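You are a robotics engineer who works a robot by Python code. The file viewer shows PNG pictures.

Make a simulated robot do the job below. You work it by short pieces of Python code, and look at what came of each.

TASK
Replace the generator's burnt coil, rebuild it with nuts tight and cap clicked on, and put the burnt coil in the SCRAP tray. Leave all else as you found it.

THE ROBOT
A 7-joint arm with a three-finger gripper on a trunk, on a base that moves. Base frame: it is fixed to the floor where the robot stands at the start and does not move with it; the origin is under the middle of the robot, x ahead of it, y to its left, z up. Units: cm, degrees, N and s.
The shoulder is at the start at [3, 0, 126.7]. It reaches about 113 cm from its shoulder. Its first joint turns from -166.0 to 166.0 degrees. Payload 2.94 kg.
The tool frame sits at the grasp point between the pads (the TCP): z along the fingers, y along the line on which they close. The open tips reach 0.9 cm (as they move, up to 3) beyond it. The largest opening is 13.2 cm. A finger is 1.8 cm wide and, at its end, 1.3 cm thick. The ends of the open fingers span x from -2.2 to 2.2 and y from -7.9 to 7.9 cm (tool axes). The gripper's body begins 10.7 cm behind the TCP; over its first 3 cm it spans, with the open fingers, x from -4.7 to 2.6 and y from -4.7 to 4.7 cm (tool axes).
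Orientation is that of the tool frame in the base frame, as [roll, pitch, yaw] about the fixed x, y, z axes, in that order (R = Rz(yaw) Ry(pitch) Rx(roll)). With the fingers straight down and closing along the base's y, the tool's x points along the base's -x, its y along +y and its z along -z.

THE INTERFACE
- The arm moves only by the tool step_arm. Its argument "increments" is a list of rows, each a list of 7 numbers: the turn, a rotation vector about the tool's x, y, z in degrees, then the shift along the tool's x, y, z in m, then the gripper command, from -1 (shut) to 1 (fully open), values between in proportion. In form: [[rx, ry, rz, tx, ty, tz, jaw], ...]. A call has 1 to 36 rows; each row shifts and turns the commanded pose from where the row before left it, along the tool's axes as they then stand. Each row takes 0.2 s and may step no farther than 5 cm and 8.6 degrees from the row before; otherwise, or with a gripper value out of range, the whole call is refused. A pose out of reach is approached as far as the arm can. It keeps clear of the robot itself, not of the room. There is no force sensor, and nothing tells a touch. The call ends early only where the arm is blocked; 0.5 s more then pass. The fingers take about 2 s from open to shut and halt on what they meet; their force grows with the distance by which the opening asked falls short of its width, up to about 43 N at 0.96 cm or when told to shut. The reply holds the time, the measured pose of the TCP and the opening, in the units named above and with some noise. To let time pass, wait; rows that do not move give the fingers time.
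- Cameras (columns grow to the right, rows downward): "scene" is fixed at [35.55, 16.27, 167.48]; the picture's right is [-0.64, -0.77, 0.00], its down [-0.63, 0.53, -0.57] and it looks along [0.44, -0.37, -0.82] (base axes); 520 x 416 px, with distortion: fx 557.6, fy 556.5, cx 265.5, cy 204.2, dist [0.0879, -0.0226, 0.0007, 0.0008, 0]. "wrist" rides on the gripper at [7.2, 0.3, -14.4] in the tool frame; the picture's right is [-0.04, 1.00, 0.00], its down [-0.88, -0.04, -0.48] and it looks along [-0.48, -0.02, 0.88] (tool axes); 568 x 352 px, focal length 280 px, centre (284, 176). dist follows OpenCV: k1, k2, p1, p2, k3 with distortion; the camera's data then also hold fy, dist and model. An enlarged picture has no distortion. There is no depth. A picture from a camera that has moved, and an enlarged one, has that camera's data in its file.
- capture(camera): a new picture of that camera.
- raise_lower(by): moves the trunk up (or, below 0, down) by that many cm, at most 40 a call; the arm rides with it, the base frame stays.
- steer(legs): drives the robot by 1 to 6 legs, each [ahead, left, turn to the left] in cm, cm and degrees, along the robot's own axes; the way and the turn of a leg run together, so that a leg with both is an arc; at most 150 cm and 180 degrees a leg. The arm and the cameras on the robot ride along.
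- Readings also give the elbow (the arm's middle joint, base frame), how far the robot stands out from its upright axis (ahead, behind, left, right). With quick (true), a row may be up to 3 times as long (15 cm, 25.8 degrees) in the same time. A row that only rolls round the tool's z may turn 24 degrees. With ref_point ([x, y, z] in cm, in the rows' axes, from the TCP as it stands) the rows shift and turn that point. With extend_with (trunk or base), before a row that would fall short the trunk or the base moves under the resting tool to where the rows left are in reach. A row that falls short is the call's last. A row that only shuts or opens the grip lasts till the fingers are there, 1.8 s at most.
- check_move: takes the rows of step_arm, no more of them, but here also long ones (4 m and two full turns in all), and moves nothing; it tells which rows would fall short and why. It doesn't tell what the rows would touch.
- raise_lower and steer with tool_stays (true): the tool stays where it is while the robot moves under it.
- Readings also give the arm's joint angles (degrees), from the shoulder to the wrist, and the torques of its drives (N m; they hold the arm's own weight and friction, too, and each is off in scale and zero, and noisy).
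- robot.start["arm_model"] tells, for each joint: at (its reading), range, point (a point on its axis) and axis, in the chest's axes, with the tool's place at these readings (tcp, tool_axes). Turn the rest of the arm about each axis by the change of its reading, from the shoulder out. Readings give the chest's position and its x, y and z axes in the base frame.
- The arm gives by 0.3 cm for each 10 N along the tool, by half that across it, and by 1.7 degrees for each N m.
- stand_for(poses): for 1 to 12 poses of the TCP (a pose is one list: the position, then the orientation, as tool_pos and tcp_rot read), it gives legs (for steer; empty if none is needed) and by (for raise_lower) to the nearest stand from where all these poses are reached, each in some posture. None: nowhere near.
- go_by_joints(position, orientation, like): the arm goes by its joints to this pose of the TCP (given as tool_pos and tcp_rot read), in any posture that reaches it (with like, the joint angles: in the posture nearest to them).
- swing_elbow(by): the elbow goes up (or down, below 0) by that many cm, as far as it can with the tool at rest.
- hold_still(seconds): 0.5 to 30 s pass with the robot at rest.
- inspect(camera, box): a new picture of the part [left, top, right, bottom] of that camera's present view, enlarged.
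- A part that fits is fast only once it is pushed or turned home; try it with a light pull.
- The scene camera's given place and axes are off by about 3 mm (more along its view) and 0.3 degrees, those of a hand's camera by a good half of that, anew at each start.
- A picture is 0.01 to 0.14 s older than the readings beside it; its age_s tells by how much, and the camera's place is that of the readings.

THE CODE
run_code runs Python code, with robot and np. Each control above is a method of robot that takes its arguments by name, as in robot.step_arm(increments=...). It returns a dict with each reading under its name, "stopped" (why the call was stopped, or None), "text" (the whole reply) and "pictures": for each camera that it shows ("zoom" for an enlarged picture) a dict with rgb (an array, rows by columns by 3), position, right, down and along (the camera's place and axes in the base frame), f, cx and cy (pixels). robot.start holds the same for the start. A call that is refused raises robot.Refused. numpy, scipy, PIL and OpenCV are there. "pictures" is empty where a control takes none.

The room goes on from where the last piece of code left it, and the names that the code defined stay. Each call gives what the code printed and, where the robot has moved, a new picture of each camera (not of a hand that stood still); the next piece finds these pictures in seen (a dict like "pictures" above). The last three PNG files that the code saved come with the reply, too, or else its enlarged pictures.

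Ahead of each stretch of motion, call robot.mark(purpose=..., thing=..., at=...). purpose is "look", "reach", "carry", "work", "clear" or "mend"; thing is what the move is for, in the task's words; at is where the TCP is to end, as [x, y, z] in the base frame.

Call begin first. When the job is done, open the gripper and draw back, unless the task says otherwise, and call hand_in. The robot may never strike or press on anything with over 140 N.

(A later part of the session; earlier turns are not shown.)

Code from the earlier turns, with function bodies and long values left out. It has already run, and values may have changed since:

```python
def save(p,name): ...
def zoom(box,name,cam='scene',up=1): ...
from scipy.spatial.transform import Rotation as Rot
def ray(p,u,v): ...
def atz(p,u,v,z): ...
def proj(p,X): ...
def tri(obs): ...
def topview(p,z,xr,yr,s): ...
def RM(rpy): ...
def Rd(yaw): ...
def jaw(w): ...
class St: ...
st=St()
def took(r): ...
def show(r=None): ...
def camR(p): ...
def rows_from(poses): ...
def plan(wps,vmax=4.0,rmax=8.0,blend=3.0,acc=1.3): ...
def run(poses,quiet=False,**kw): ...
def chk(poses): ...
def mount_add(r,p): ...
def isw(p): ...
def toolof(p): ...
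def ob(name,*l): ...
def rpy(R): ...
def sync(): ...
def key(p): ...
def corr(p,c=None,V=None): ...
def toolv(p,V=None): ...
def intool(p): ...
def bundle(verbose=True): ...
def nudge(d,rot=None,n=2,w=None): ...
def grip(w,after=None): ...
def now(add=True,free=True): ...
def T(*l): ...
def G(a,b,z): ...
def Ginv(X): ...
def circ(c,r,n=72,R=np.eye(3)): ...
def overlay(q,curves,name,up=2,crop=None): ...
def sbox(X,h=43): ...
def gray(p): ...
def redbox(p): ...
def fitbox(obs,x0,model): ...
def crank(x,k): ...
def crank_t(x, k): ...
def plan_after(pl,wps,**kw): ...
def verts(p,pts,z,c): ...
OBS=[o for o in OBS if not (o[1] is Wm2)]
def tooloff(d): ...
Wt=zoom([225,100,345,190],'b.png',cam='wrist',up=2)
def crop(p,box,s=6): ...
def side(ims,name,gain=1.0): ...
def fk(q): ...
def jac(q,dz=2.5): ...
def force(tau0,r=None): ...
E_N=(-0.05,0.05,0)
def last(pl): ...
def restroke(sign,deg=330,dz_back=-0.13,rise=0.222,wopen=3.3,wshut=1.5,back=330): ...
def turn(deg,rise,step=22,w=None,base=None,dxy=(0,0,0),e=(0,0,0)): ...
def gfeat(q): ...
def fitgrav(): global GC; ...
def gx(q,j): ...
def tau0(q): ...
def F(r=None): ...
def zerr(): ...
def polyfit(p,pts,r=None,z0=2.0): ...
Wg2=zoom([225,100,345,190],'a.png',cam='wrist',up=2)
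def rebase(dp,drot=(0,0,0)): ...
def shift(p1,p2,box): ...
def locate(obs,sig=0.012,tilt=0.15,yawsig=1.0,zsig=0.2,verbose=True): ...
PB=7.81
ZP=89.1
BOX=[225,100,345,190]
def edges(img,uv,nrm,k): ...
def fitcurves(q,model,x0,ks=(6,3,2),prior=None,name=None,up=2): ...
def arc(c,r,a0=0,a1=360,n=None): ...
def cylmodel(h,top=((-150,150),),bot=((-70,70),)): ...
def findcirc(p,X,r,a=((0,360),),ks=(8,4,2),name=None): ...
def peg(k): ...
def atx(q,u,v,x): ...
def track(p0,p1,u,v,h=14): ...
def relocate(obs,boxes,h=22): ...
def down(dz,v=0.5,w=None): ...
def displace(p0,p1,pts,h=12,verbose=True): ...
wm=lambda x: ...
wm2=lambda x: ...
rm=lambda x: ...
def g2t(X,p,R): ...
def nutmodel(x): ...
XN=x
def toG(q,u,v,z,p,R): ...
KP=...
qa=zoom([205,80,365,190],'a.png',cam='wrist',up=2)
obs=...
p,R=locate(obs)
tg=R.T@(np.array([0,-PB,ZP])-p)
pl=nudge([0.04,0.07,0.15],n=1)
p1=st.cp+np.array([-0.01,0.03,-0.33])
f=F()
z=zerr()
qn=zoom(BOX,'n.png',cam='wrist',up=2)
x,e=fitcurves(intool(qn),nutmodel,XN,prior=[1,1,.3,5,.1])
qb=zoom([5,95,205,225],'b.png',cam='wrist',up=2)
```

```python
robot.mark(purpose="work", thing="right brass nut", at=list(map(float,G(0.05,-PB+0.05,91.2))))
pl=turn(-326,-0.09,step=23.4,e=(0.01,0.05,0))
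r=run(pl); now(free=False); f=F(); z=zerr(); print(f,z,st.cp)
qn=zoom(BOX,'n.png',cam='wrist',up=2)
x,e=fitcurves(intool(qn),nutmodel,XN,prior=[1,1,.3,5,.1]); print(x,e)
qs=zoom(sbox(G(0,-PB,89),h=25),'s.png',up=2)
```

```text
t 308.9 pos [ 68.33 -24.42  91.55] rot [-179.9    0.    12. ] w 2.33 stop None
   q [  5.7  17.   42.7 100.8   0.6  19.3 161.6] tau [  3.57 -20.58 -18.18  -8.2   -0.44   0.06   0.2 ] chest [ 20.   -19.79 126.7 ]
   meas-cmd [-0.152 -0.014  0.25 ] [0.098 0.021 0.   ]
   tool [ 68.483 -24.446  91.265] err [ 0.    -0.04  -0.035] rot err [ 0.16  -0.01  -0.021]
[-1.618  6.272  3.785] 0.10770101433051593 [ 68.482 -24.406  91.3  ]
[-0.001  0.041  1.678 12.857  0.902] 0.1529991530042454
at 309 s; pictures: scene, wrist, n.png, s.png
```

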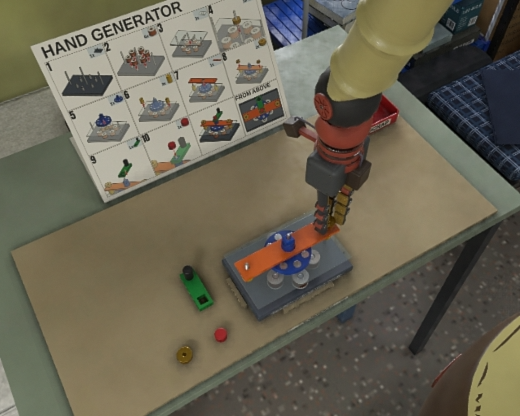

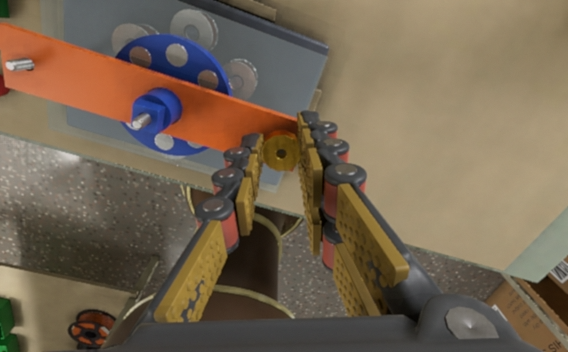

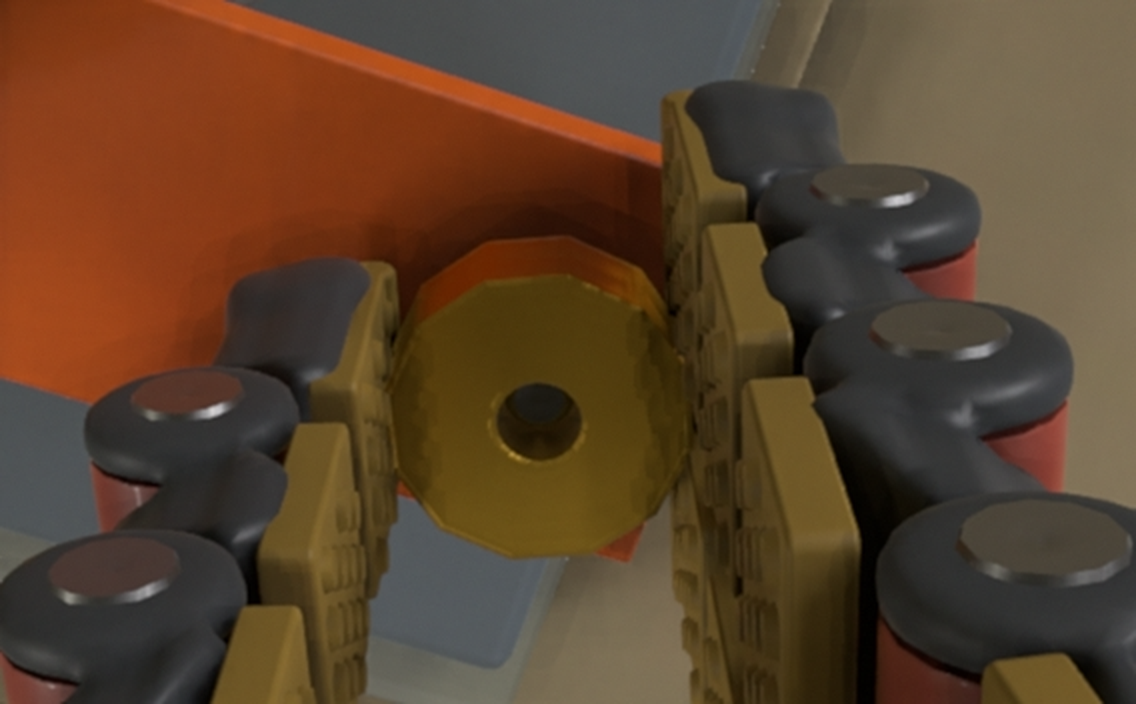

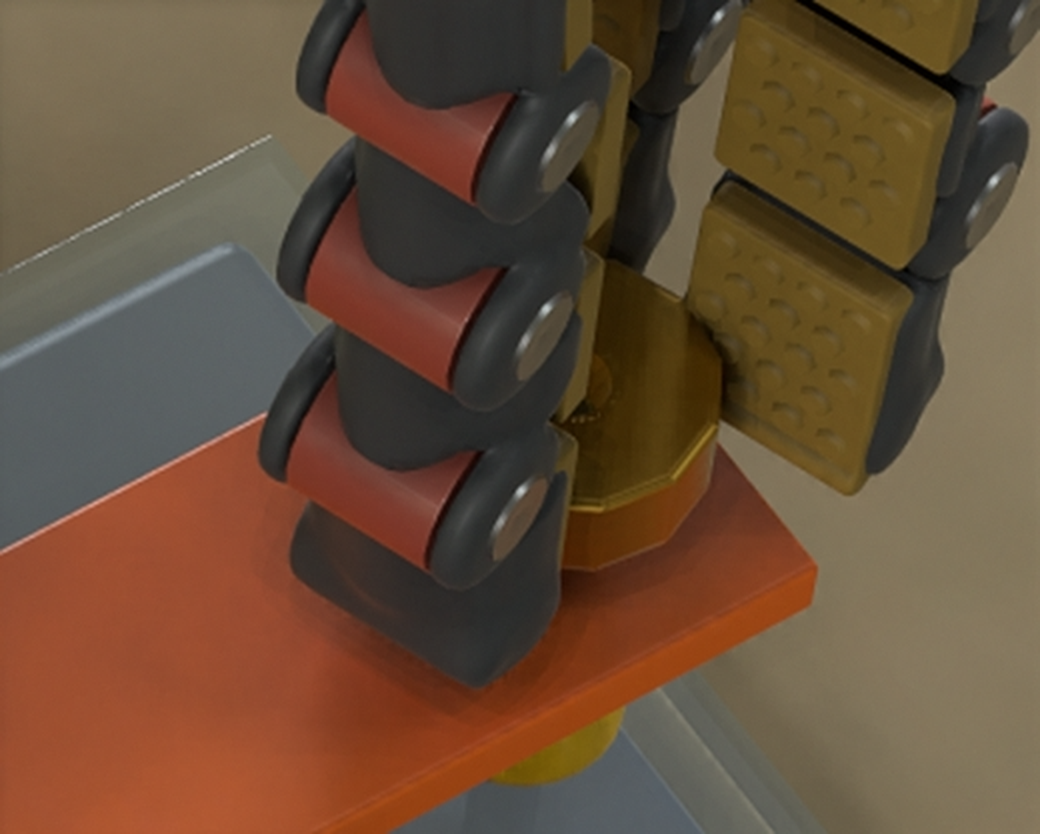

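```python
def stroke(deg=330,dz_back=0,rise=-0.092,wopen=3.3,wshut=1.5,back=330,dxy=(0,0,0),step=23.4):
    pl=grip(wopen); pl+=turn(back,dz_back,step=23.4,base=last(pl),e=E_N,dxy=dxy); pl=grip(wshut,pl); pl+=turn(-deg,rise,step=step,base=last(pl),e=E_N); return pl
def nutcheck(name='n.png'):
    global qn
    now(free=False); f=F(); z=zerr(); print('F',f,'zerr',round(z,3),'cmd',Ginv(st.cp),'tau7',st.r['joint torques'][6] if 'joint torques' in st.r else None)
    qn=zoom(BOX,name,cam='wrist',up=2)
    x,e=fitcurves(intool(qn),nutmodel,[0,0.05,1.85,13,0.85],ks=(10,6,3,2),prior=[1,1,.3,15,.1]); print('nut',x,e)
    return x
print(list(st.r.keys()))
r=run(stroke(dz_back=0.3,dxy=(-0.02,0.06,0)))
x=nutcheck()
```

```text
['stopped', 'text', 'clock', 'tool_pos', 'tcp_rot', 'gripper_width', 'joint angles', 'joint torques', 'elbow', "joints allow a turn about the tool's z of", 'trunk travel left (down, up)', 'robot x, y, heading', 'stands out', 'chest position', 'chest axes', 'pictures']
t 318.0 pos [ 68.2  -24.41  91.49] rot [-179.7   -0.1   11.7] w 2.33 stop None
   q [  5.7  16.3  43.6 100.5   0.6  19.4 162.1] tau [  2.75 -21.65 -17.48  -7.76  -0.11   0.57   0.12] chest [ 20.02 -19.78 126.84]
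   meas-cmd [-0.262 -0.064 -0.018] [ 0.314 -0.036 -0.3  ]
   tool [ 68.446 -24.447  91.281] err [-0.017 -0.101 -0.227] rot err [ 0.181 -0.044 -0.295]
F [-0.226  2.827  1.315] zerr -0.123 cmd [ 0.197 -7.7   91.508] tau7 0.12
nut [ 0.056  0.086  1.786 13.013  0.892] 0.20932844999693176
at 318 s; pictures: scene, wrist, n.png
```

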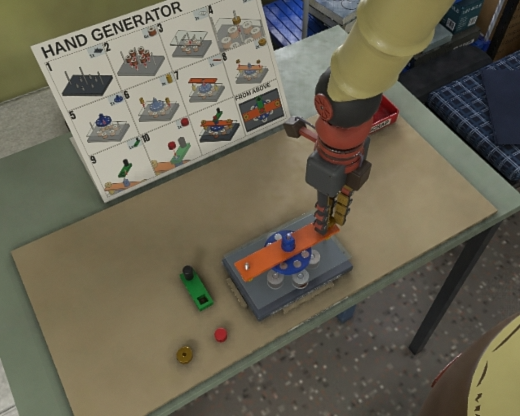

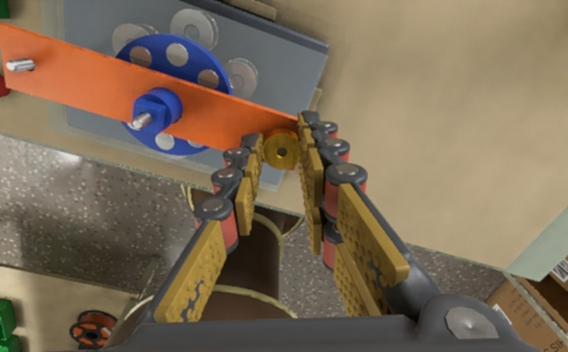

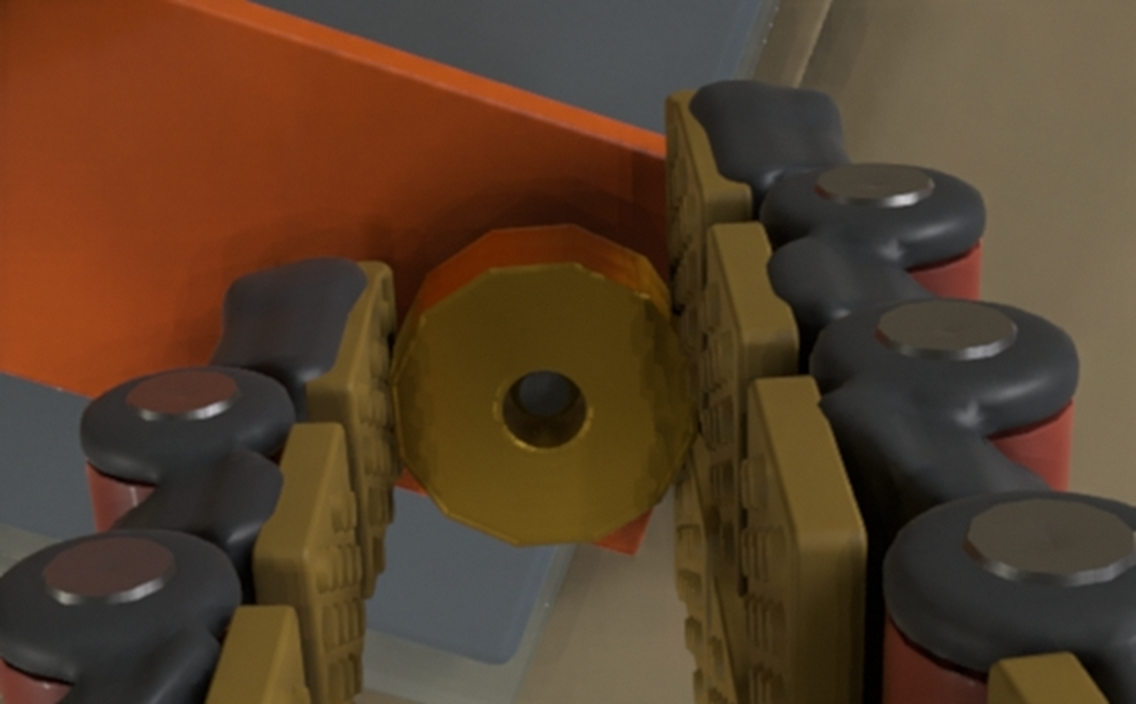

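```python
r=run(stroke(dz_back=0.06,dxy=(0.0,0.02,0)))
x=nutcheck(); print(r["joints allow a turn about the tool's z of"])
```

```text
t 327.1 pos [ 68.22 -24.35  91.21] rot [179.8   0.   12. ] w 2.33 stop None
   q [  5.6  16.1  44.4 100.    0.   19.2 162.4] tau [  3.21 -23.52 -20.5   -8.8   -0.16   0.36   0.15] chest [ 20.09 -19.9  126.78]
   meas-cmd [-0.242 -0.024 -0.266] [-0.196 -0.042  0.   ]
   tool [ 68.44  -24.402  91.042] err [-0.022 -0.076 -0.434] rot err [ 0.004 -0.067  0.118]
F [-0.861  3.472 -3.651] zerr -0.35 cmd [ 0.194 -7.681 91.476] tau7 0.15
nut [ 0.089  0.051  1.584 13.572  0.892] 0.24325945102531205
[10.0, -330.0]
at 327 s; pictures: scene, wrist, n.png
```

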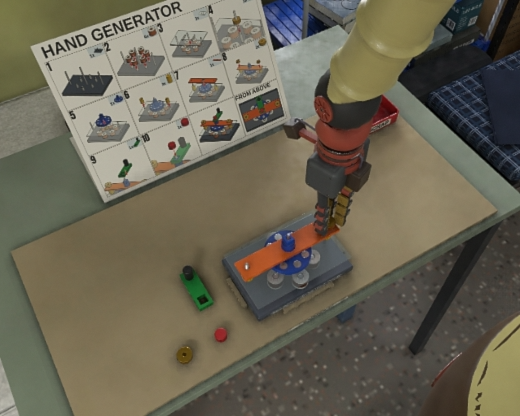

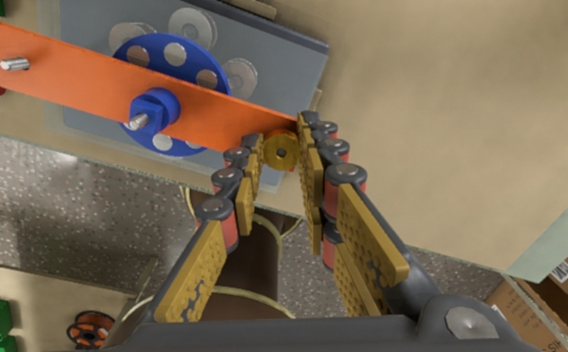

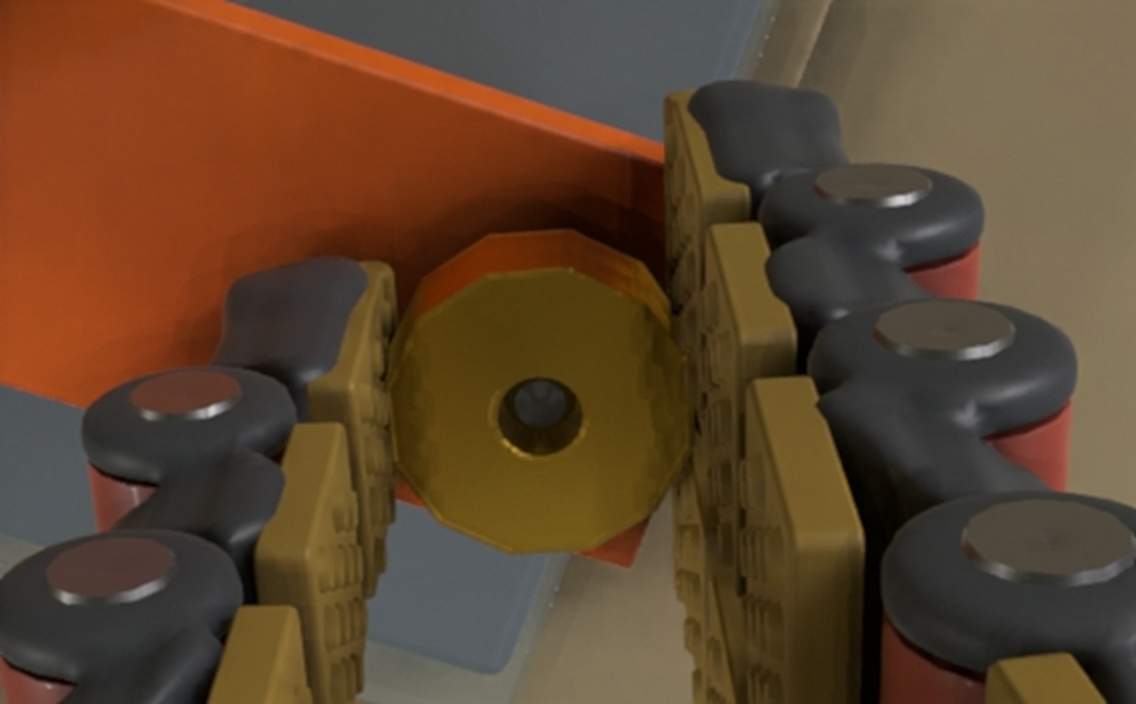

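```python
def back(deg=330,dz=0,dxy=(0,0,0),wopen=3.3):
    pl=grip(wopen); pl+=turn(deg,dz,step=23.4,base=last(pl),e=E_N,dxy=dxy); return pl
r=run(back(dz=0.05))
x=nutcheck(); print(r["joints allow a turn about the tool's z of"])
```

```text
t 331.8 pos [ 68.32 -24.53  91.21] rot [-179.8    0.   -17.8] w 3.3 stop None
   q [   6.    16.1   44.3   99.9    1.1   19.4 -169.2] tau [  1.68 -21.25 -18.38  -7.46   0.24   0.7    0.28] chest [ 20.08 -19.95 126.78]
   meas-cmd [-0.167 -0.177 -0.316] [ 0.19  -0.061  0.2  ]
   tool [ 68.458 -24.634  91.136] err [-0.028 -0.281 -0.39 ] rot err [ 0.275 -0.136  0.246]
F [-0.171 -0.69   0.261] zerr -0.353 cmd [ 0.223 -7.704 91.526] tau7 0.28
Traceback (most recent call last):
  File "code126", line 4, in <module>
    x=nutcheck(); print(r["joints allow a turn about the tool's z of"])
  File "code124", line 7, in nutcheck
    x,e=fitcurves(intool(qn),nutmodel,[0,0.05,1.85,13,0.85],ks=(10,6,3,2),prior=[1,1,.3,15,.1]); print('nut',x,e)
        ~~~~~~~~~^^^^^^^^^^^^^^^^^^^^^^^^^^^^^^^^^^^^^^^^^^^^^^^^^^^^^^^^^^^^^^^^^^^^^^^^^^^^^^
  File "code51", line 17, in fitcurves
    s=least_squares(res,x,loss='cauchy',f_scale=0.5); x=s.x
  File "code51", line 15, in res
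    r=((np.vstack([proj(q,c) for c in model(y)])-tgt)*n).sum(1)[ok]
        ~~~~~~~~~~~~~~~~~~~~~~~~~~~~~~~~~~~~~~~~^~~~
ValueError: operands could not be broadcast together with shapes (72,2) (78,2)
at 332 s; pictures: scene, wrist, n.png
```

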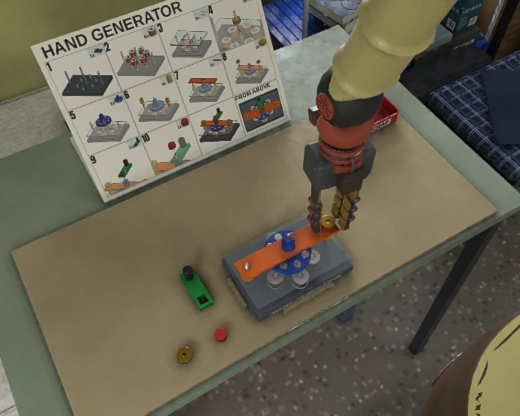

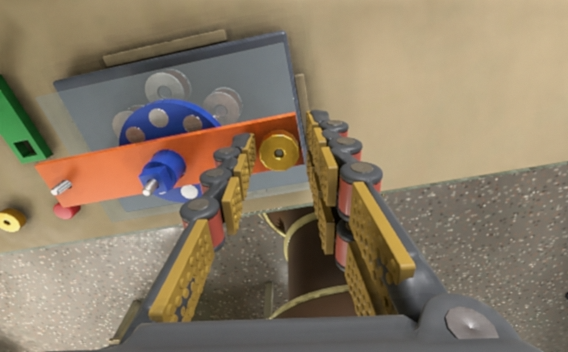

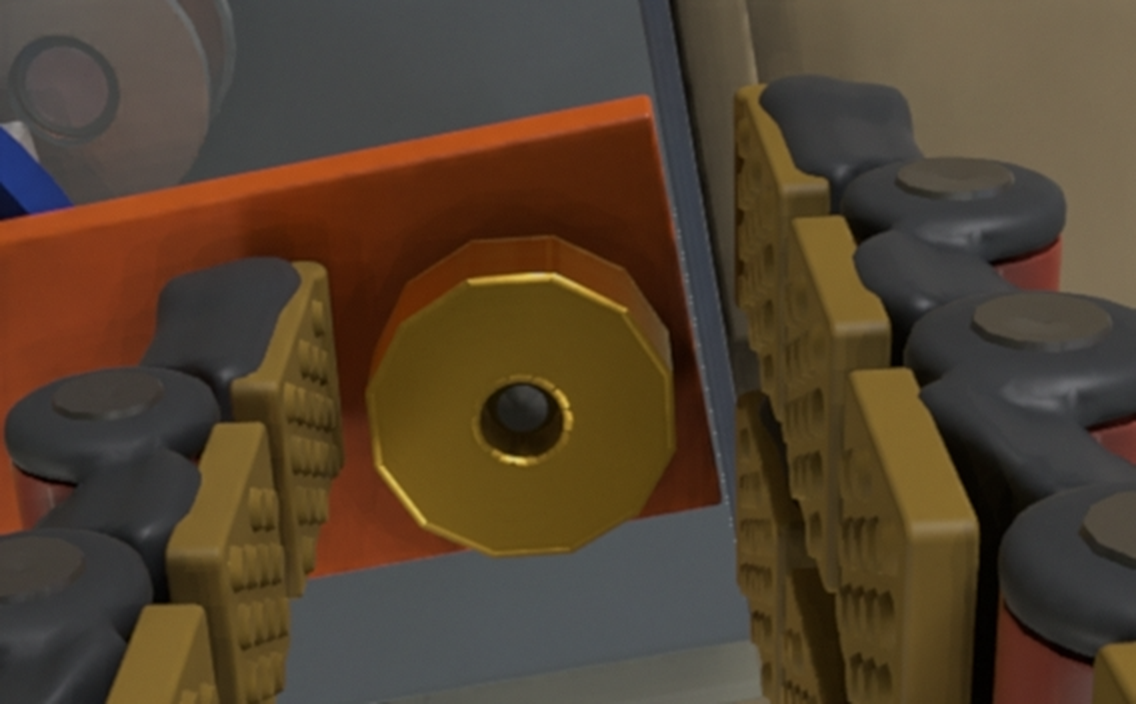

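```python
def nutmodel(x):
    a=np.radians(x[3])+np.arange(13)*np.pi/6; V=np.stack([x[0]+1.25*np.cos(a),x[1]+1.25*np.sin(a),0*a+x[2]],1); out=[]
    for i in range(12):
        if i in (2,8): continue
        out.append(V[i]+np.linspace(.2,.8,6)[:,None]*(V[i+1]-V[i]))
        if i in (0,10,11): out.append(V[i]+[0,0,x[4]]+np.linspace(.2,.8,6)[:,None]*(V[i+1]-V[i]))
    return out
x,e=fitcurves(intool(qn),nutmodel,[0,-0.08,1.65,13,0.85],ks=(10,6,3,2),prior=[1,1,.3,15,.1]); print('nut',x,e)
pl=grip(1.5,nudge([x[0]-0.0,x[1]-0.05,-0.22],n=1)); pl+=turn(-330,-0.092,step=23.4,base=last(pl),e=(0,0.05,0))
r=run(pl)
x=nutcheck()
```

```text
nut [ 0.01  -0.09   1.701 13.815  0.873] 0.20324362303955051
t 336.4 pos [ 68.31 -24.38  91.4 ] rot [-179.9    0.    11.8] w 2.31 stop None
   q [  5.6  16.   44.2  99.9   0.2  19.7 162.4] tau [  1.91 -20.45 -18.93  -7.73  -0.09   0.45   0.23] chest [ 20.05 -19.92 126.78]
   meas-cmd [-0.204 -0.158 -0.254] [ 0.098  0.021 -0.2  ]
   tool [ 68.467 -24.428  91.336] err [-0.047 -0.206 -0.318] rot err [-0.024  0.044 -0.138]
F [-0.712  2.493  1.414] zerr -0.286 cmd [ 0.228 -7.57  91.654] tau7 0.23
nut [ 0.014  0.05   1.949 14.488  0.895] 0.22025871690148566
at 336 s; pictures: scene, wrist, n.png
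```

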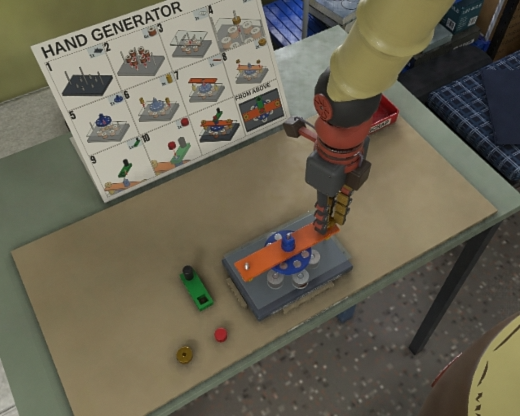

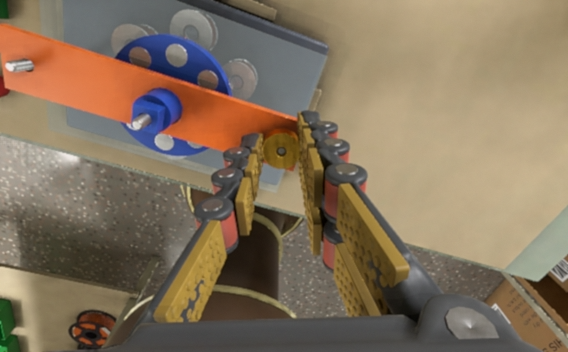

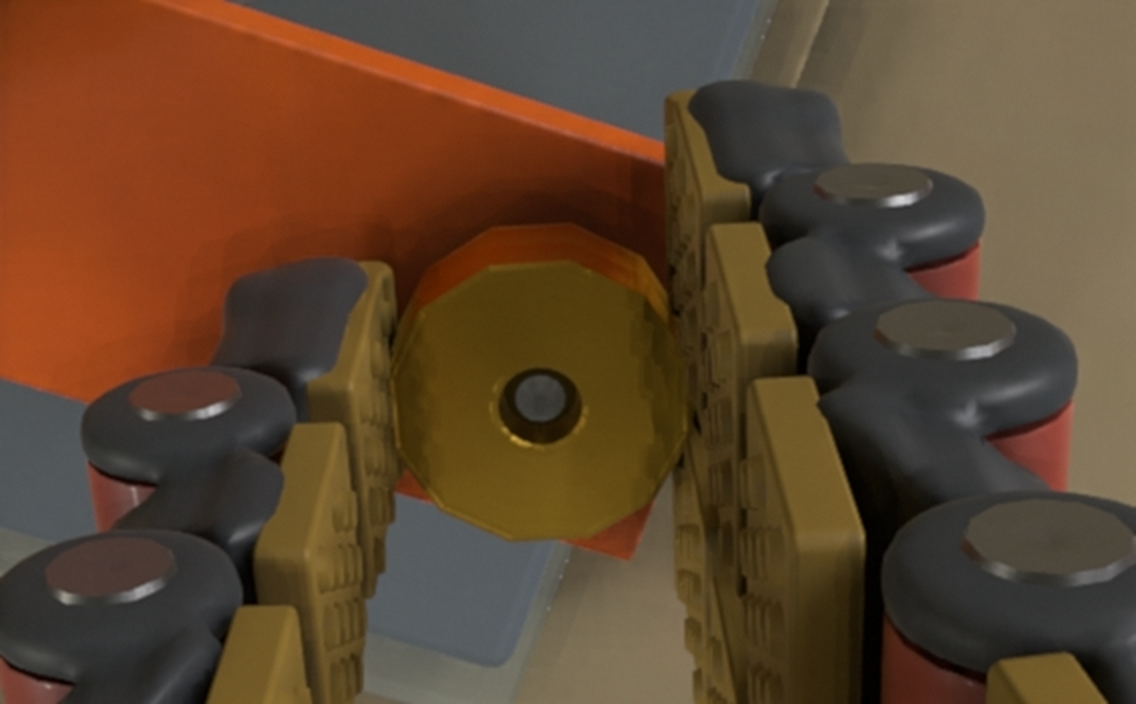

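```python
r=run(back(dz=0.0),quiet=True)
x=nutcheck('n0.png')
def tighten(x,maxdeg=330,inc=45,first=45,wshut=1.3,zt=1.9):
    pl=grip(wshut,nudge([x[0]-0.0,x[1]-0.05,x[2]-zt],n=1)); tot=0; log=[]
    while tot<maxdeg-1:
        d=min(first if tot==0 else inc,maxdeg-tot)
        pl+=turn(-d,-0.1*d/360,step=23.4,base=last(pl) if pl else None,e=(0,0.05,0))
        r=run(pl,quiet=True); pl=[]; tot+=d
        ye=Rot.from_matrix(st.R@st.cR.T).as_rotvec(degrees=True)[2]
        t7=r['joint torques'][6]; print(tot,'tau7',t7,'w',r['gripper_width'],'yaw err',round(ye,2),'F',F(r))
        if abs(t7-0.18)>0.27 or r['gripper_width']>2.42: return tot
    return None
print(tighten(x,first=60))
x=nutcheck()
```

```text
tool [ 68.366 -24.547  91.406] err [-0.172 -0.297 -0.248] rot err [-0.057 -0.017  0.068]
F [-0.034  0.105  0.51 ] zerr -0.286 cmd [ 0.257 -7.593 91.654] tau7 0.33
nut [ 0.058  0.03   1.841 14.467  0.87 ] 0.193572946153451
60 tau7 0.3 w 2.32 yaw err -0.4 F [-2.001 -1.053 -1.384]
105 tau7 0.14 w 2.32 yaw err -0.3 F [-3.445  1.972  0.129]
150 tau7 0.21 w 2.32 yaw err -0.4 F [-4.915  0.597 -0.102]
195 tau7 -0.08 w 2.32 yaw err -0.1 F [-3.914  3.153 -2.578]
240 tau7 0.2 w 2.32 yaw err -0.3 F [-3.389  1.581 -0.878]
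285 tau7 0.14 w 2.32 yaw err -0.2 F [-3.525  1.388 -0.847]
330 tau7 0.27 w 2.32 yaw err -0.1 F [-1.733  2.499 -3.178]
None
   tool [ 68.397 -24.487  91.168] err [-0.177 -0.24  -0.453] rot err [ 0.065  0.076 -0.201]
F [-1.733  2.499 -3.178] zerr -0.387 cmd [ 0.292 -7.585 91.621] tau7 0.27
nut [0.068 0.082 1.889 9.543 0.891] 0.2940470302741013
at 349 s; pictures: scene, wrist, n0.png, n.png
```

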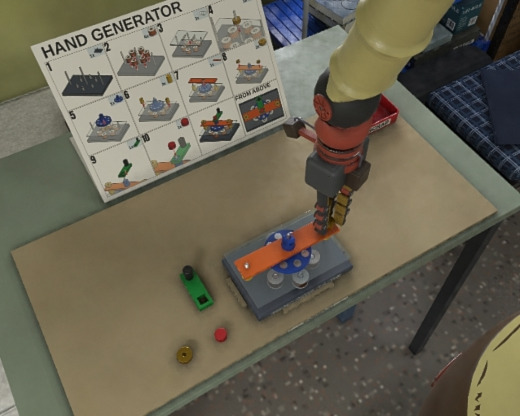

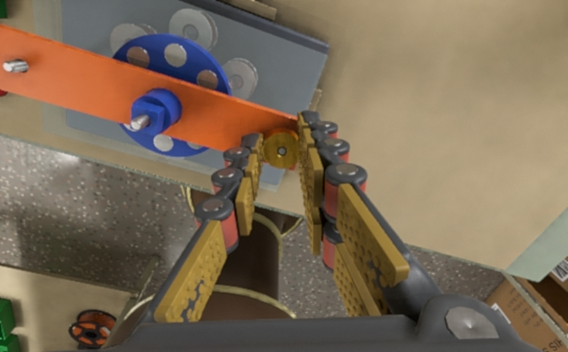

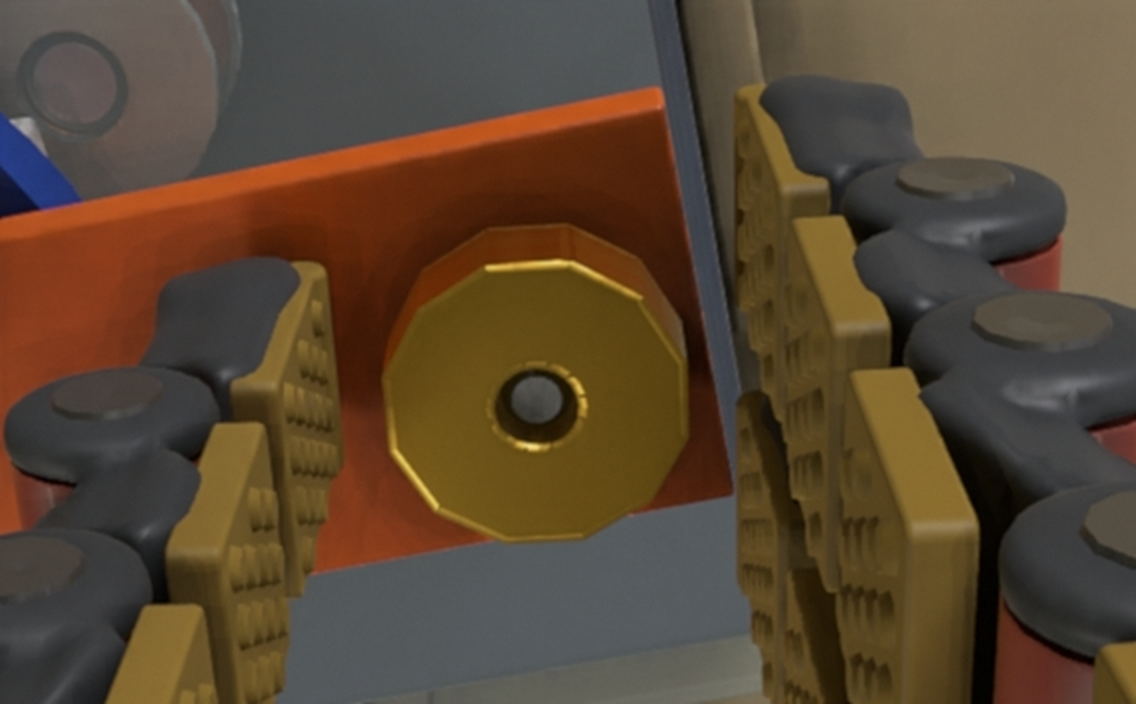

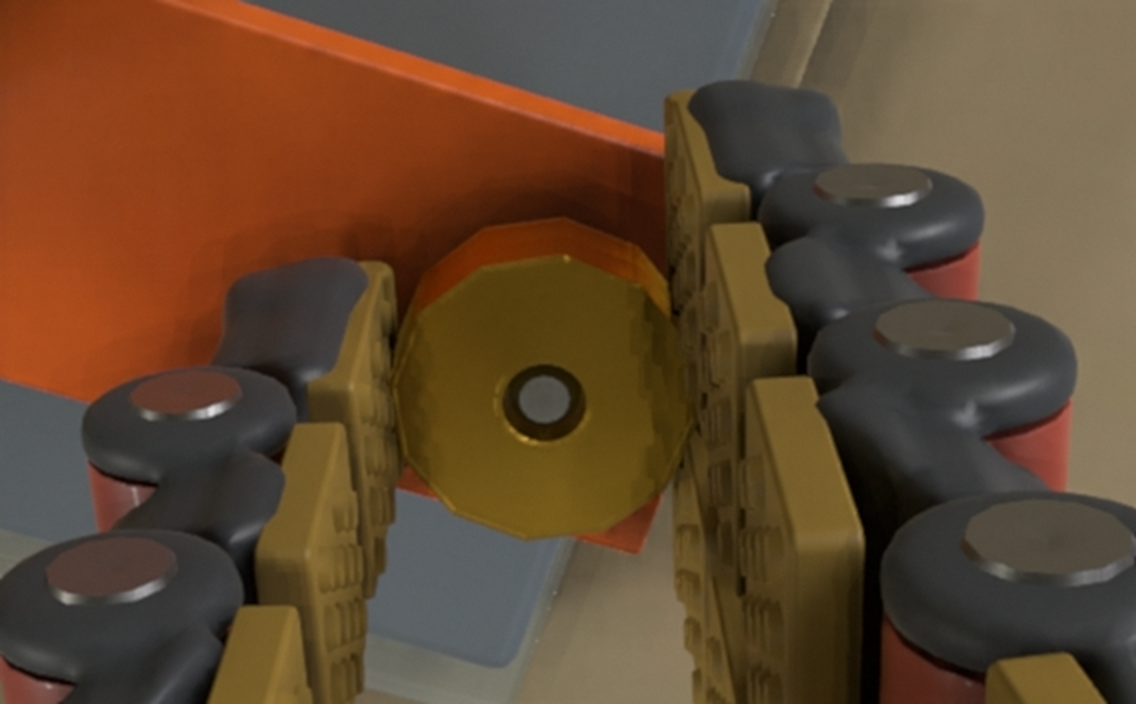

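```python
r=run(back(deg=185,dz=0.05),quiet=True)
x=nutcheck('n0.png')
pl=grip(1.2,nudge([x[0]-0.0,x[1]-0.05,x[2]-1.92],n=1))
pl+=turn(-20,-0.005,step=10,base=last(pl),e=(0,0.05,0))
r=run(pl)
x=nutcheck()
print([robot.inspect(camera='wrist',box=BOX).get('joint torques',[None]*7)[6] for _ in range(3)])
```

```text
tool [ 68.395 -24.591  91.452] err [-0.108 -0.222 -0.219] rot err [-0.077 -0.283  0.059]
F [0.146 0.527 0.369] zerr -0.21 cmd [ 0.241 -7.717 91.671] tau7 0.19
nut [ 0.14   0.102  2.07  14.713 -0.003] 0.17800859230299432
t 354.3 pos [ 68.16 -24.59  91.22] rot [-180.     0.1  177.1] w 2.33 stop None
   q [ 5.7 15.5 45.1 99.7  0.  19.4 -2.9] tau [  0.76 -21.71 -18.87  -5.9    0.21   1.28   0.22] chest [ 20.08 -20.02 126.93]
   meas-cmd [-0.177 -0.228 -0.296] [-0.005 -0.1    0.1  ]
   tool [ 68.181 -24.608  91.228] err [-0.156 -0.246 -0.288] rot err [-0.133 -0.054  0.091]
F [ 1.981 -0.803 -2.993] zerr -0.292 cmd [ 0.076 -7.737 91.516] tau7 0.22
nut [ 0.01   0.085  1.928 14.827  0.907] 0.18779712552685757
[None, None, None]
at 354 s; pictures: scene, wrist, n0.png, n.png
```

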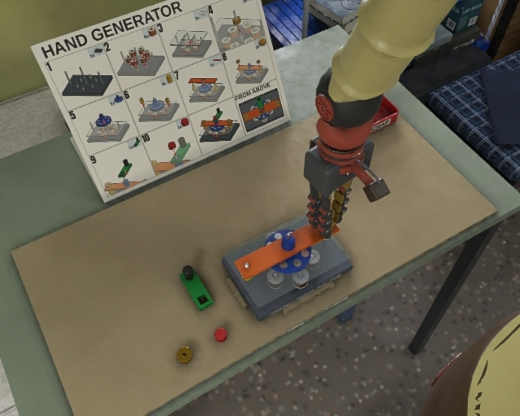

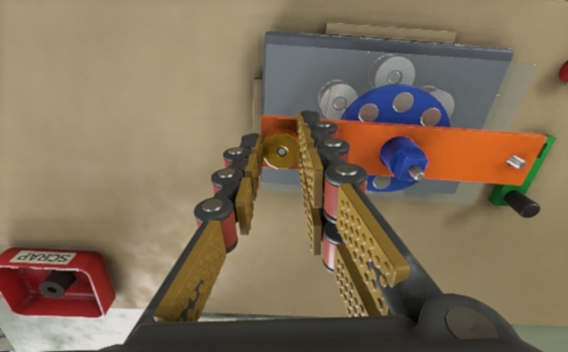

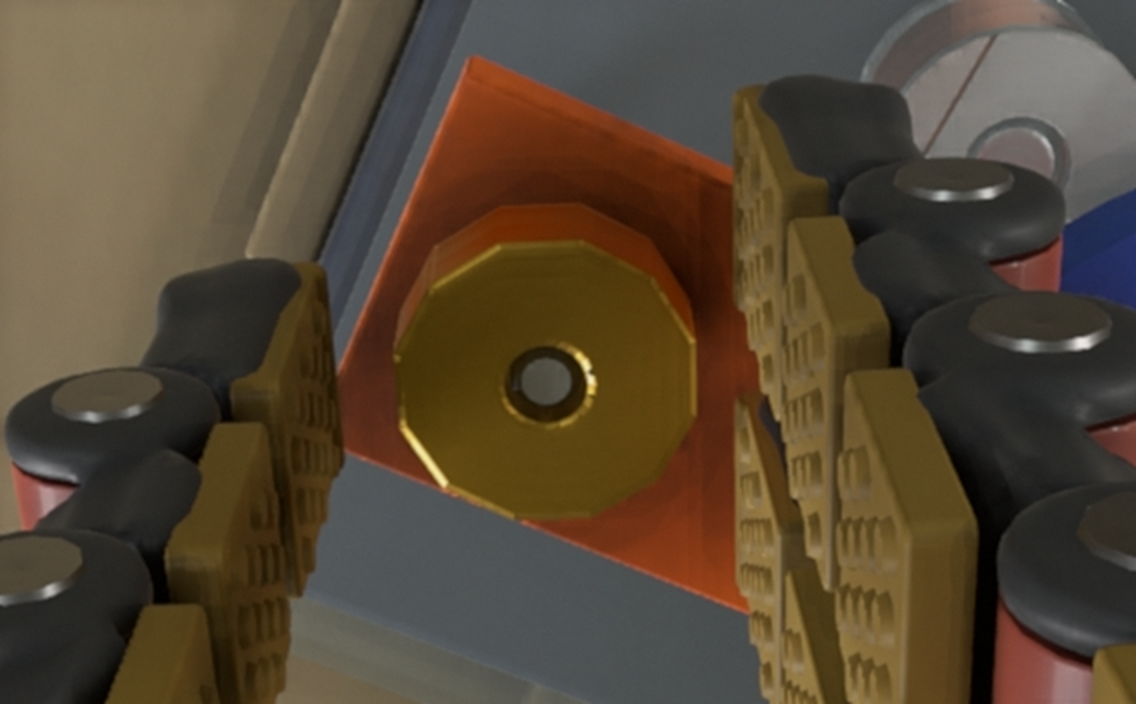

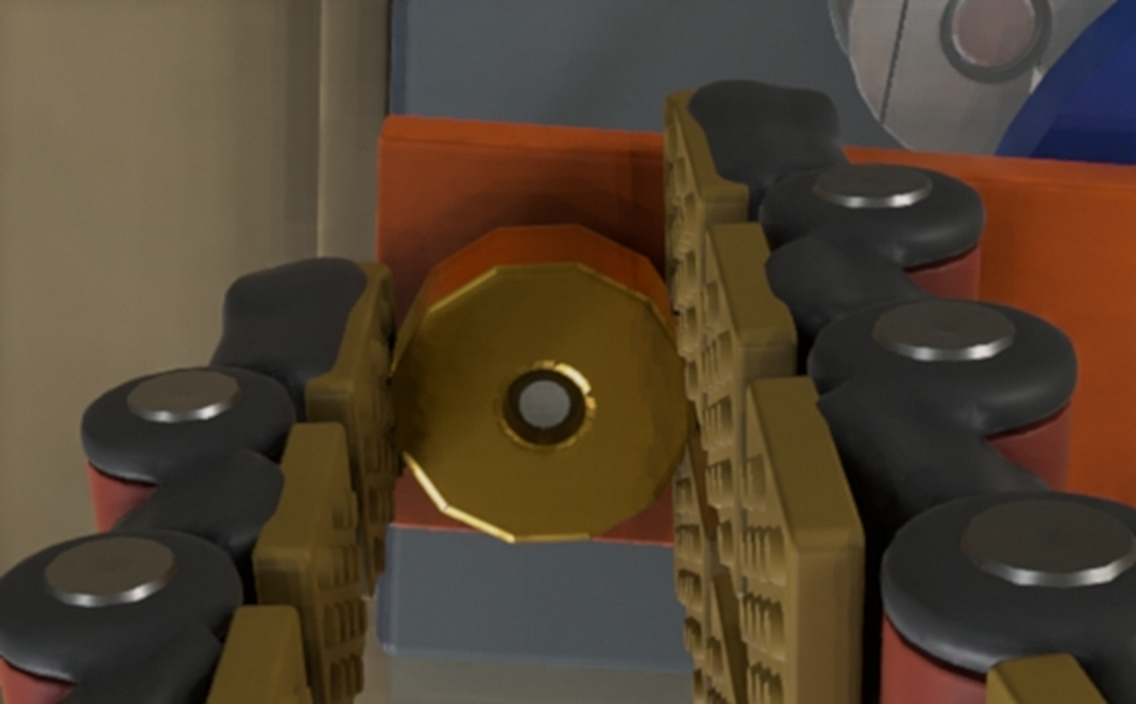

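```python
def nutfit(x0=None):
    global qn
    qn=zoom(BOX,'n.png',cam='wrist',up=2); best=None
    for a in (5,15,25):
        x,e=fitcurves(intool(qn),nutmodel,[0.02,0.06,1.9,a,0.89],ks=(10,6,3,2),prior=[1,1,.3,15,.02])
        if best is None or e<best[1]: best=(x,e)
    return best
def creep(maxdeg,inc=40,a0=None):
    tot=0; a_prev=a0
    while tot<maxdeg-1:
        d=min(inc,maxdeg-tot)
        r=run(turn(-d,-0.1*d/360,step=20,e=(0,0.06,0)),quiet=True); tot+=d
        ye=Rot.from_matrix(st.R@st.cR.T).as_rotvec(degrees=True)[2]; t7=r['joint torques'][6]
        x,e=nutfit(); slip=((a_prev-x[3]+15)%30-15) if a_prev is not None else 0; a_prev=x[3]
        print(tot,'tau7',t7,'w',r['gripper_width'],'yaw err',round(ye,2),'F',F(r),'nut',x,round(e,2),'slip',round(slip,1))
        if abs(t7-0.18)>0.3 or abs(slip)>3.5 or ye>0.6: return tot
    return None
print(creep(160,a0=14.8))
```

```text
40 tau7 0.27 w 2.33 yaw err -0.1 F [ 1.877  2.144 -1.584] nut [ 0.038  0.088  1.908 14.081  0.878] 0.18 slip 0.7
80 tau7 0.32 w 2.33 yaw err -0.3 F [ 3.099  1.667 -1.551] nut [ 0.058  0.087  1.887 13.744  0.86 ] 0.08 slip 0.3
120 tau7 0.4 w 2.33 yaw err -0.2 F [ 3.26   1.66  -1.423] nut [ 0.049  0.086  1.921 13.594  0.786] 0.26 slip 0.1
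160 tau7 0.23 w 2.33 yaw err -0.2 F [ 5.342  1.241 -1.522] nut [ 0.076  0.09   1.892 13.654  0.881] 0.17 slip -0.1
None
at 358 s; pictures: scene, wrist, n.png
```

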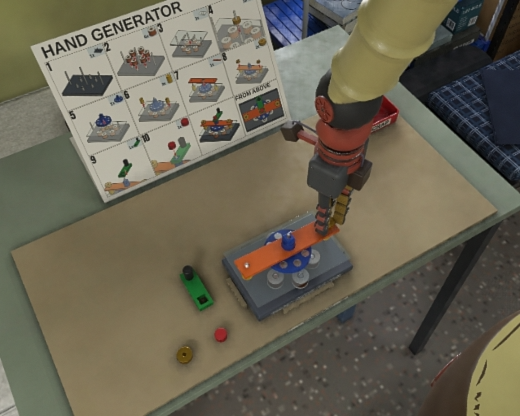

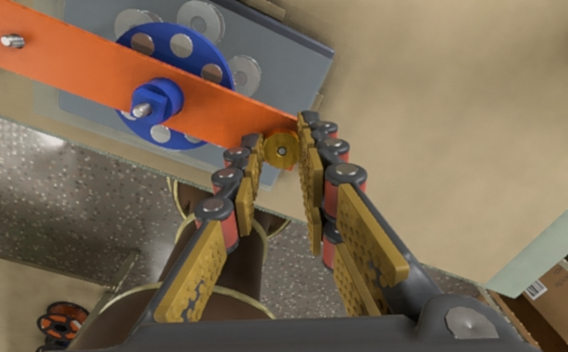

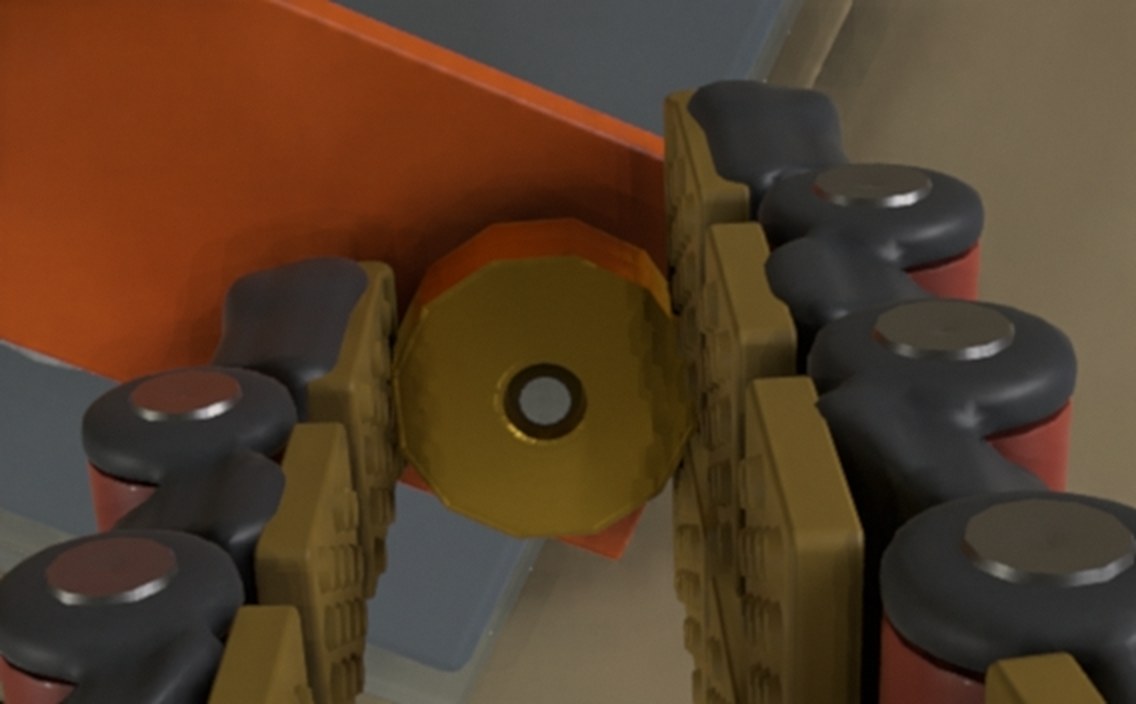

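```python
found=[]
def scan(o,name,depth=0):
    if isinstance(o,dict):
        if 'rgb' in o and 'position' in o:
            found.append((name,o)); return
        if depth<3:
            for k,v in list(o.items()): scan(v,f'{name}[{k!r}]',depth+1)
    elif isinstance(o,(list,tuple)) and depth<3 and len(o)<200:
        for i,v in enumerate(o): scan(v,f'{name}[{i}]',depth+1)
for k,v in list(globals().items()):
    if not k.startswith('__') and k!='found': scan(v,k)
seenid=set()
for n,o in found:
    if id(o) in seenid or o.get('rgb') is None: continue
    seenid.add(id(o))
    try:
        if isw(o):
            pt,Rt=toolof(o); print(n,np.round(Ginv(pt),1),round(rpy(Rt)[2]),round(o['f']))
        else: print(n,'scene',round(o['f']))
    except Exception as e: print(n,'?',e)
import os; print(sorted(os.listdir('.')))
```

```text
seen['scene'] scene 558
seen['wrist'] [ 0.2 -7.8 91.1] 17 280
S1 scene 3368
S2 scene 3372
W1 [-35.7 -33.5 104.2] 180 934
S3 scene 3376
S4 scene 3376
S5 scene 3379
P0 scene 565
Z [-0.3  0.1 94.1] 171 1093
WT [-13.1 -50.1 104.2] -180 1405
ST scene 3376
WA [ -0.1  -0.3 100.2] 171 703
WB [ -0.1  -0.3 100.2] 171 447
SA scene 1662
WF [ -0.1  -0.3 100.2] 171 1093
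SF scene 3364
WG [ -0.1  -0.3 100.2] 171 678
q [ -5.  -15.9  83.9] -70 1093
OBS[42][1] [-0.1  0.  94.2] 171 492
OBS[47][1] [-0.1  0.  94.2] 171 1093
OBS[53][1] [-5.4 15.7 84.4] 171 855
OBS[57][1] [-5.4 15.7 84.4] 171 437
OBS[68][1] [ 2.7  0.  92.5] 171 615
OBS[72][1] scene 3368
OBS[73][1] scene 3368
OBS[74][1] [ 4.  15.4 84. ] 171 703
OBS[78][1] [ 0.   7.7 92.9] 35 1093
OBS[81][1] [ 0.   7.7 92.9] 35 984
OBS[83][1] [ 0.  -7.8 92.5] 124 1093
OBS[85][1] [ 0.  -7.8 92.5] 124 984
OBS[86][1] [-0.   7.7 91.4] -175 529
SC scene 3368
WD [ 0.1 -0.1 94. ] 171 1093
SD scene 3368
WE [ 0.2  0.  96.6] 171 894
SE scene 3368
Wa [-5.4 15.7 84.4] 171 1093
Sa scene 3382
Wb [-5.3 15.7 84.4] 171 1093
Sb scene 3386
Wside3 [-5.3 15.7 84.4] 171 1093
q1 scene 3368
q6 scene 3368
qa [ 0.1 -7.7 92.6] -22 894
qc [ 0.2 -0.5 90.4] -99 1221
qc2 [-0.   0.3 94. ] 171 492
PICS['crank_dn'] [ 4.  15.4 84. ] 171 615
PICS['crank_rel'] [ 4.  15.4 84.1] 171 615
PICS['nutL_dn'] [-5.2 22.  83.9] -91 1093
PICS['nutL_rel'] [-5.2 22.1 83.9] -91 1093
PICS['nutR_dn'] [ -5.  -16.   84.3] -70 1093
PICS['nutR_rel'] [ -5.1 -15.9  84.1] -70 1093
PICS['br_on_a'] [-0.  -0.6 90.4] -99 1221
PICS['br_on_b'] [-0.  -0.6 90.4] -99 1230
PICS['br_on_c'] [-0.  -0.6 90.4] -99 1221
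PICS['br_up_a'] [-0.1 -0.6 92.9] -99 1221
PICS['br_up_b'] [-0.1 -0.6 92.9] -99 1230
PICS['br_up_c'] [-0.1 -0.6 92.9] -99 1221
PICS['br_up_full'] [-0.1 -0.6 92.9] -99 280
PICS['br_dn'] [13.5 21.1 84.1] -99 339
PICS['br_rel'] [13.5 21.2 84. ] -100 339
PICS['spL_on'] [ 0.   7.7 88.6] -99 1093
PICS['spL_dn'] [ 2.6 22.5 84.8] -99 1093
PICS['spL_rel'] [ 2.6 22.4 84.8] -99 1093
PICS['spR_on'] [ 0.1 -7.9 88.6] -99 1093
PICS['spR_dn'] [  2.6 -15.4  84.7] -99 1093
PICS['spR_rel'] [  2.7 -15.4  84.7] -99 1093
PICS['spare1'] [  2.7 -15.4  84.7] -99 1323
PICS['rot_on'] [ 0.  -0.1 90.5] -99 1093
PICS['rot_on_R'] [ 0.  -0.1 90.5] -99 1221
PICS['rot_on_L'] [ 0.  -0.1 90.5] -99 1230
PICS['rot_dn'] [ 17.1 -16.4  86.1] -99 1093
PICS['rot_rel'] [ 17.  -16.2  85.9] -99 1093
PICS['wa_on'] [ 0.1 -0.3 87.8] -99 656
PICS['wa_dn'] [  8.5 -14.7  83.8] -99 1093
PICS['wa_rel'] [  8.6 -14.8  84. ] -99 1093
PICS['pl_on'] [-0.  -0.1 87.7] 171 855
PICS['pl_on2'] [-0.  -0.1 87.7] 171 441
PICS['pl_onR'] [-0.  -0.1 87.7] 171 1312
PICS['pl_dn'] [15.6  0.1 84.2] 171 441
PICS['pl_dn_c'] [15.6  0.1 84.2] 171 1788
PICS['pl_dn_R'] [15.6  0.1 84.2] 171 1788
PICS['pl_rel'] [15.7  0.2 84.1] 171 441
PICS['coil_on'] [-4.1 -0.2 86. ] -120 579
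PICS['rot_back'] [ 0.  -0.  90.5] -99 1093
PICS['spR_g2'] [  2.6 -15.4  84.7] -99 1093
PICS['spR_back'] [ 0.1 -7.8 88.6] -99 1093
PICS['spL_back'] [ 0.1  7.5 88.9] -100 1093
Wk2 [ 2.7  0.1 92.5] 171 615
S7 scene 3372
q7 scene 3372
Wm2 [ 0.  -7.8 92.5] 124 468
Sm scene 3373
Wg [ 0.1 -0.1 90.5] -100 1093
Wt [-0.   7.7 91.4] -175 1093
Wt3 [ 0.2 -7.8 92. ] -20 1093
S8 scene 3373
Wg2 [ 0.1 -7.8 90.9] 122 1093
S9 scene 3368
Wq [ -5.1 -15.9  84.1] -70 562
S2b scene 3372
S4b scene 3376
Wq2 [ -5.1 -15.9  84.1] -70 937
Wb1 [-0.1 -0.  90.8] -99 1221
Wb2 [-0.1 -0.  90.8] -99 1230
Sb1 scene 3372
Wb3 [-0.1 -0.  90.8] -99 1221
Sx scene 1939
S10 scene 2217
Ws [ 17.1 -16.4  85.7] -99 1093
Ws2 [ 17.1 -16.4  85.7] -99 703
Wside4 [  2.6 -15.4  84.7] -99 722
WpR [-0.1 -0.1 90.5] -99 1221
WpL [-0.1 -0.1 90.5] -99 1230
S11 scene 3372
S12 scene 3372
S13 scene 3372
Wx [ 21.6 -32.9  84.7] 178 492
S14 scene 3372
obs[2][0] [ 0.1 -7.7 92.6] -22 757
o2[0][0] [ 0.1 -0.2 96.2] -99 1221
o2[1][0] [ 0.1 -0.2 96.2] -99 1639
S15 scene 3372
Wc1 [15.6  0.1 84.1] 171 1788
Wc2 [15.6  0.1 84.1] 171 1788
Wh [ 0.  -0.2 97.2] -99 428
Wh1 [ 0.   0.3 95.6] 171 1788
Wh2 [-0.1  0.1 91.9] 171 1513
Wh1b [-0.   0.1 94.5] 171 1788
Wh3 [-0.1  0.1 91.9] 171 1513
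S16 scene 2220
WhR [ 0.  -0.2 97.2] -99 1221
WhL [ 0.  -0.2 97.2] -99 1639
Wd [ 0.  -0.2 97.2] -99 703
q2 scene 3372
qb [ 0.2 -7.9 91.4] -22 757
qs scene 5802
qi [-71.5   5.4   0.3] 0 757
qa0 [ 0.  -0.6 92.6] -99 1221
qb0 [ 0.  -0.6 92.6] -99 1230
qn [ 0.2 -7.8 91.1] 17 1093
qa1 [-0.7 -7.7 94.3] -22 894
qb1 [-0.7 -7.7 94.3] -22 757
['.link', '.mark', '.new', '.shown', 'a.png', 'b.png', 'c.png', 'cmp.png', 'cmp2.png', 'n.png', 'n0.png', 'now.json', 'o.png', 'o2.png', 'pics', 'printed.txt', 's.png']
at 358 s; pictures: none, as the robot has not moved
```

```python
side([OBS[78][1]['rgb'],OBS[83][1]['rgb']],'cmp.png')
side([Wg2['rgb'],Wt['rgb'],qn['rgb']],'cmp2.png')
qs=zoom(sbox(G(0,-PB,89),h=25),'s.png',up=2)
```

```text
at 358 s; pictures: cmp.png, cmp2.png, s.png
```

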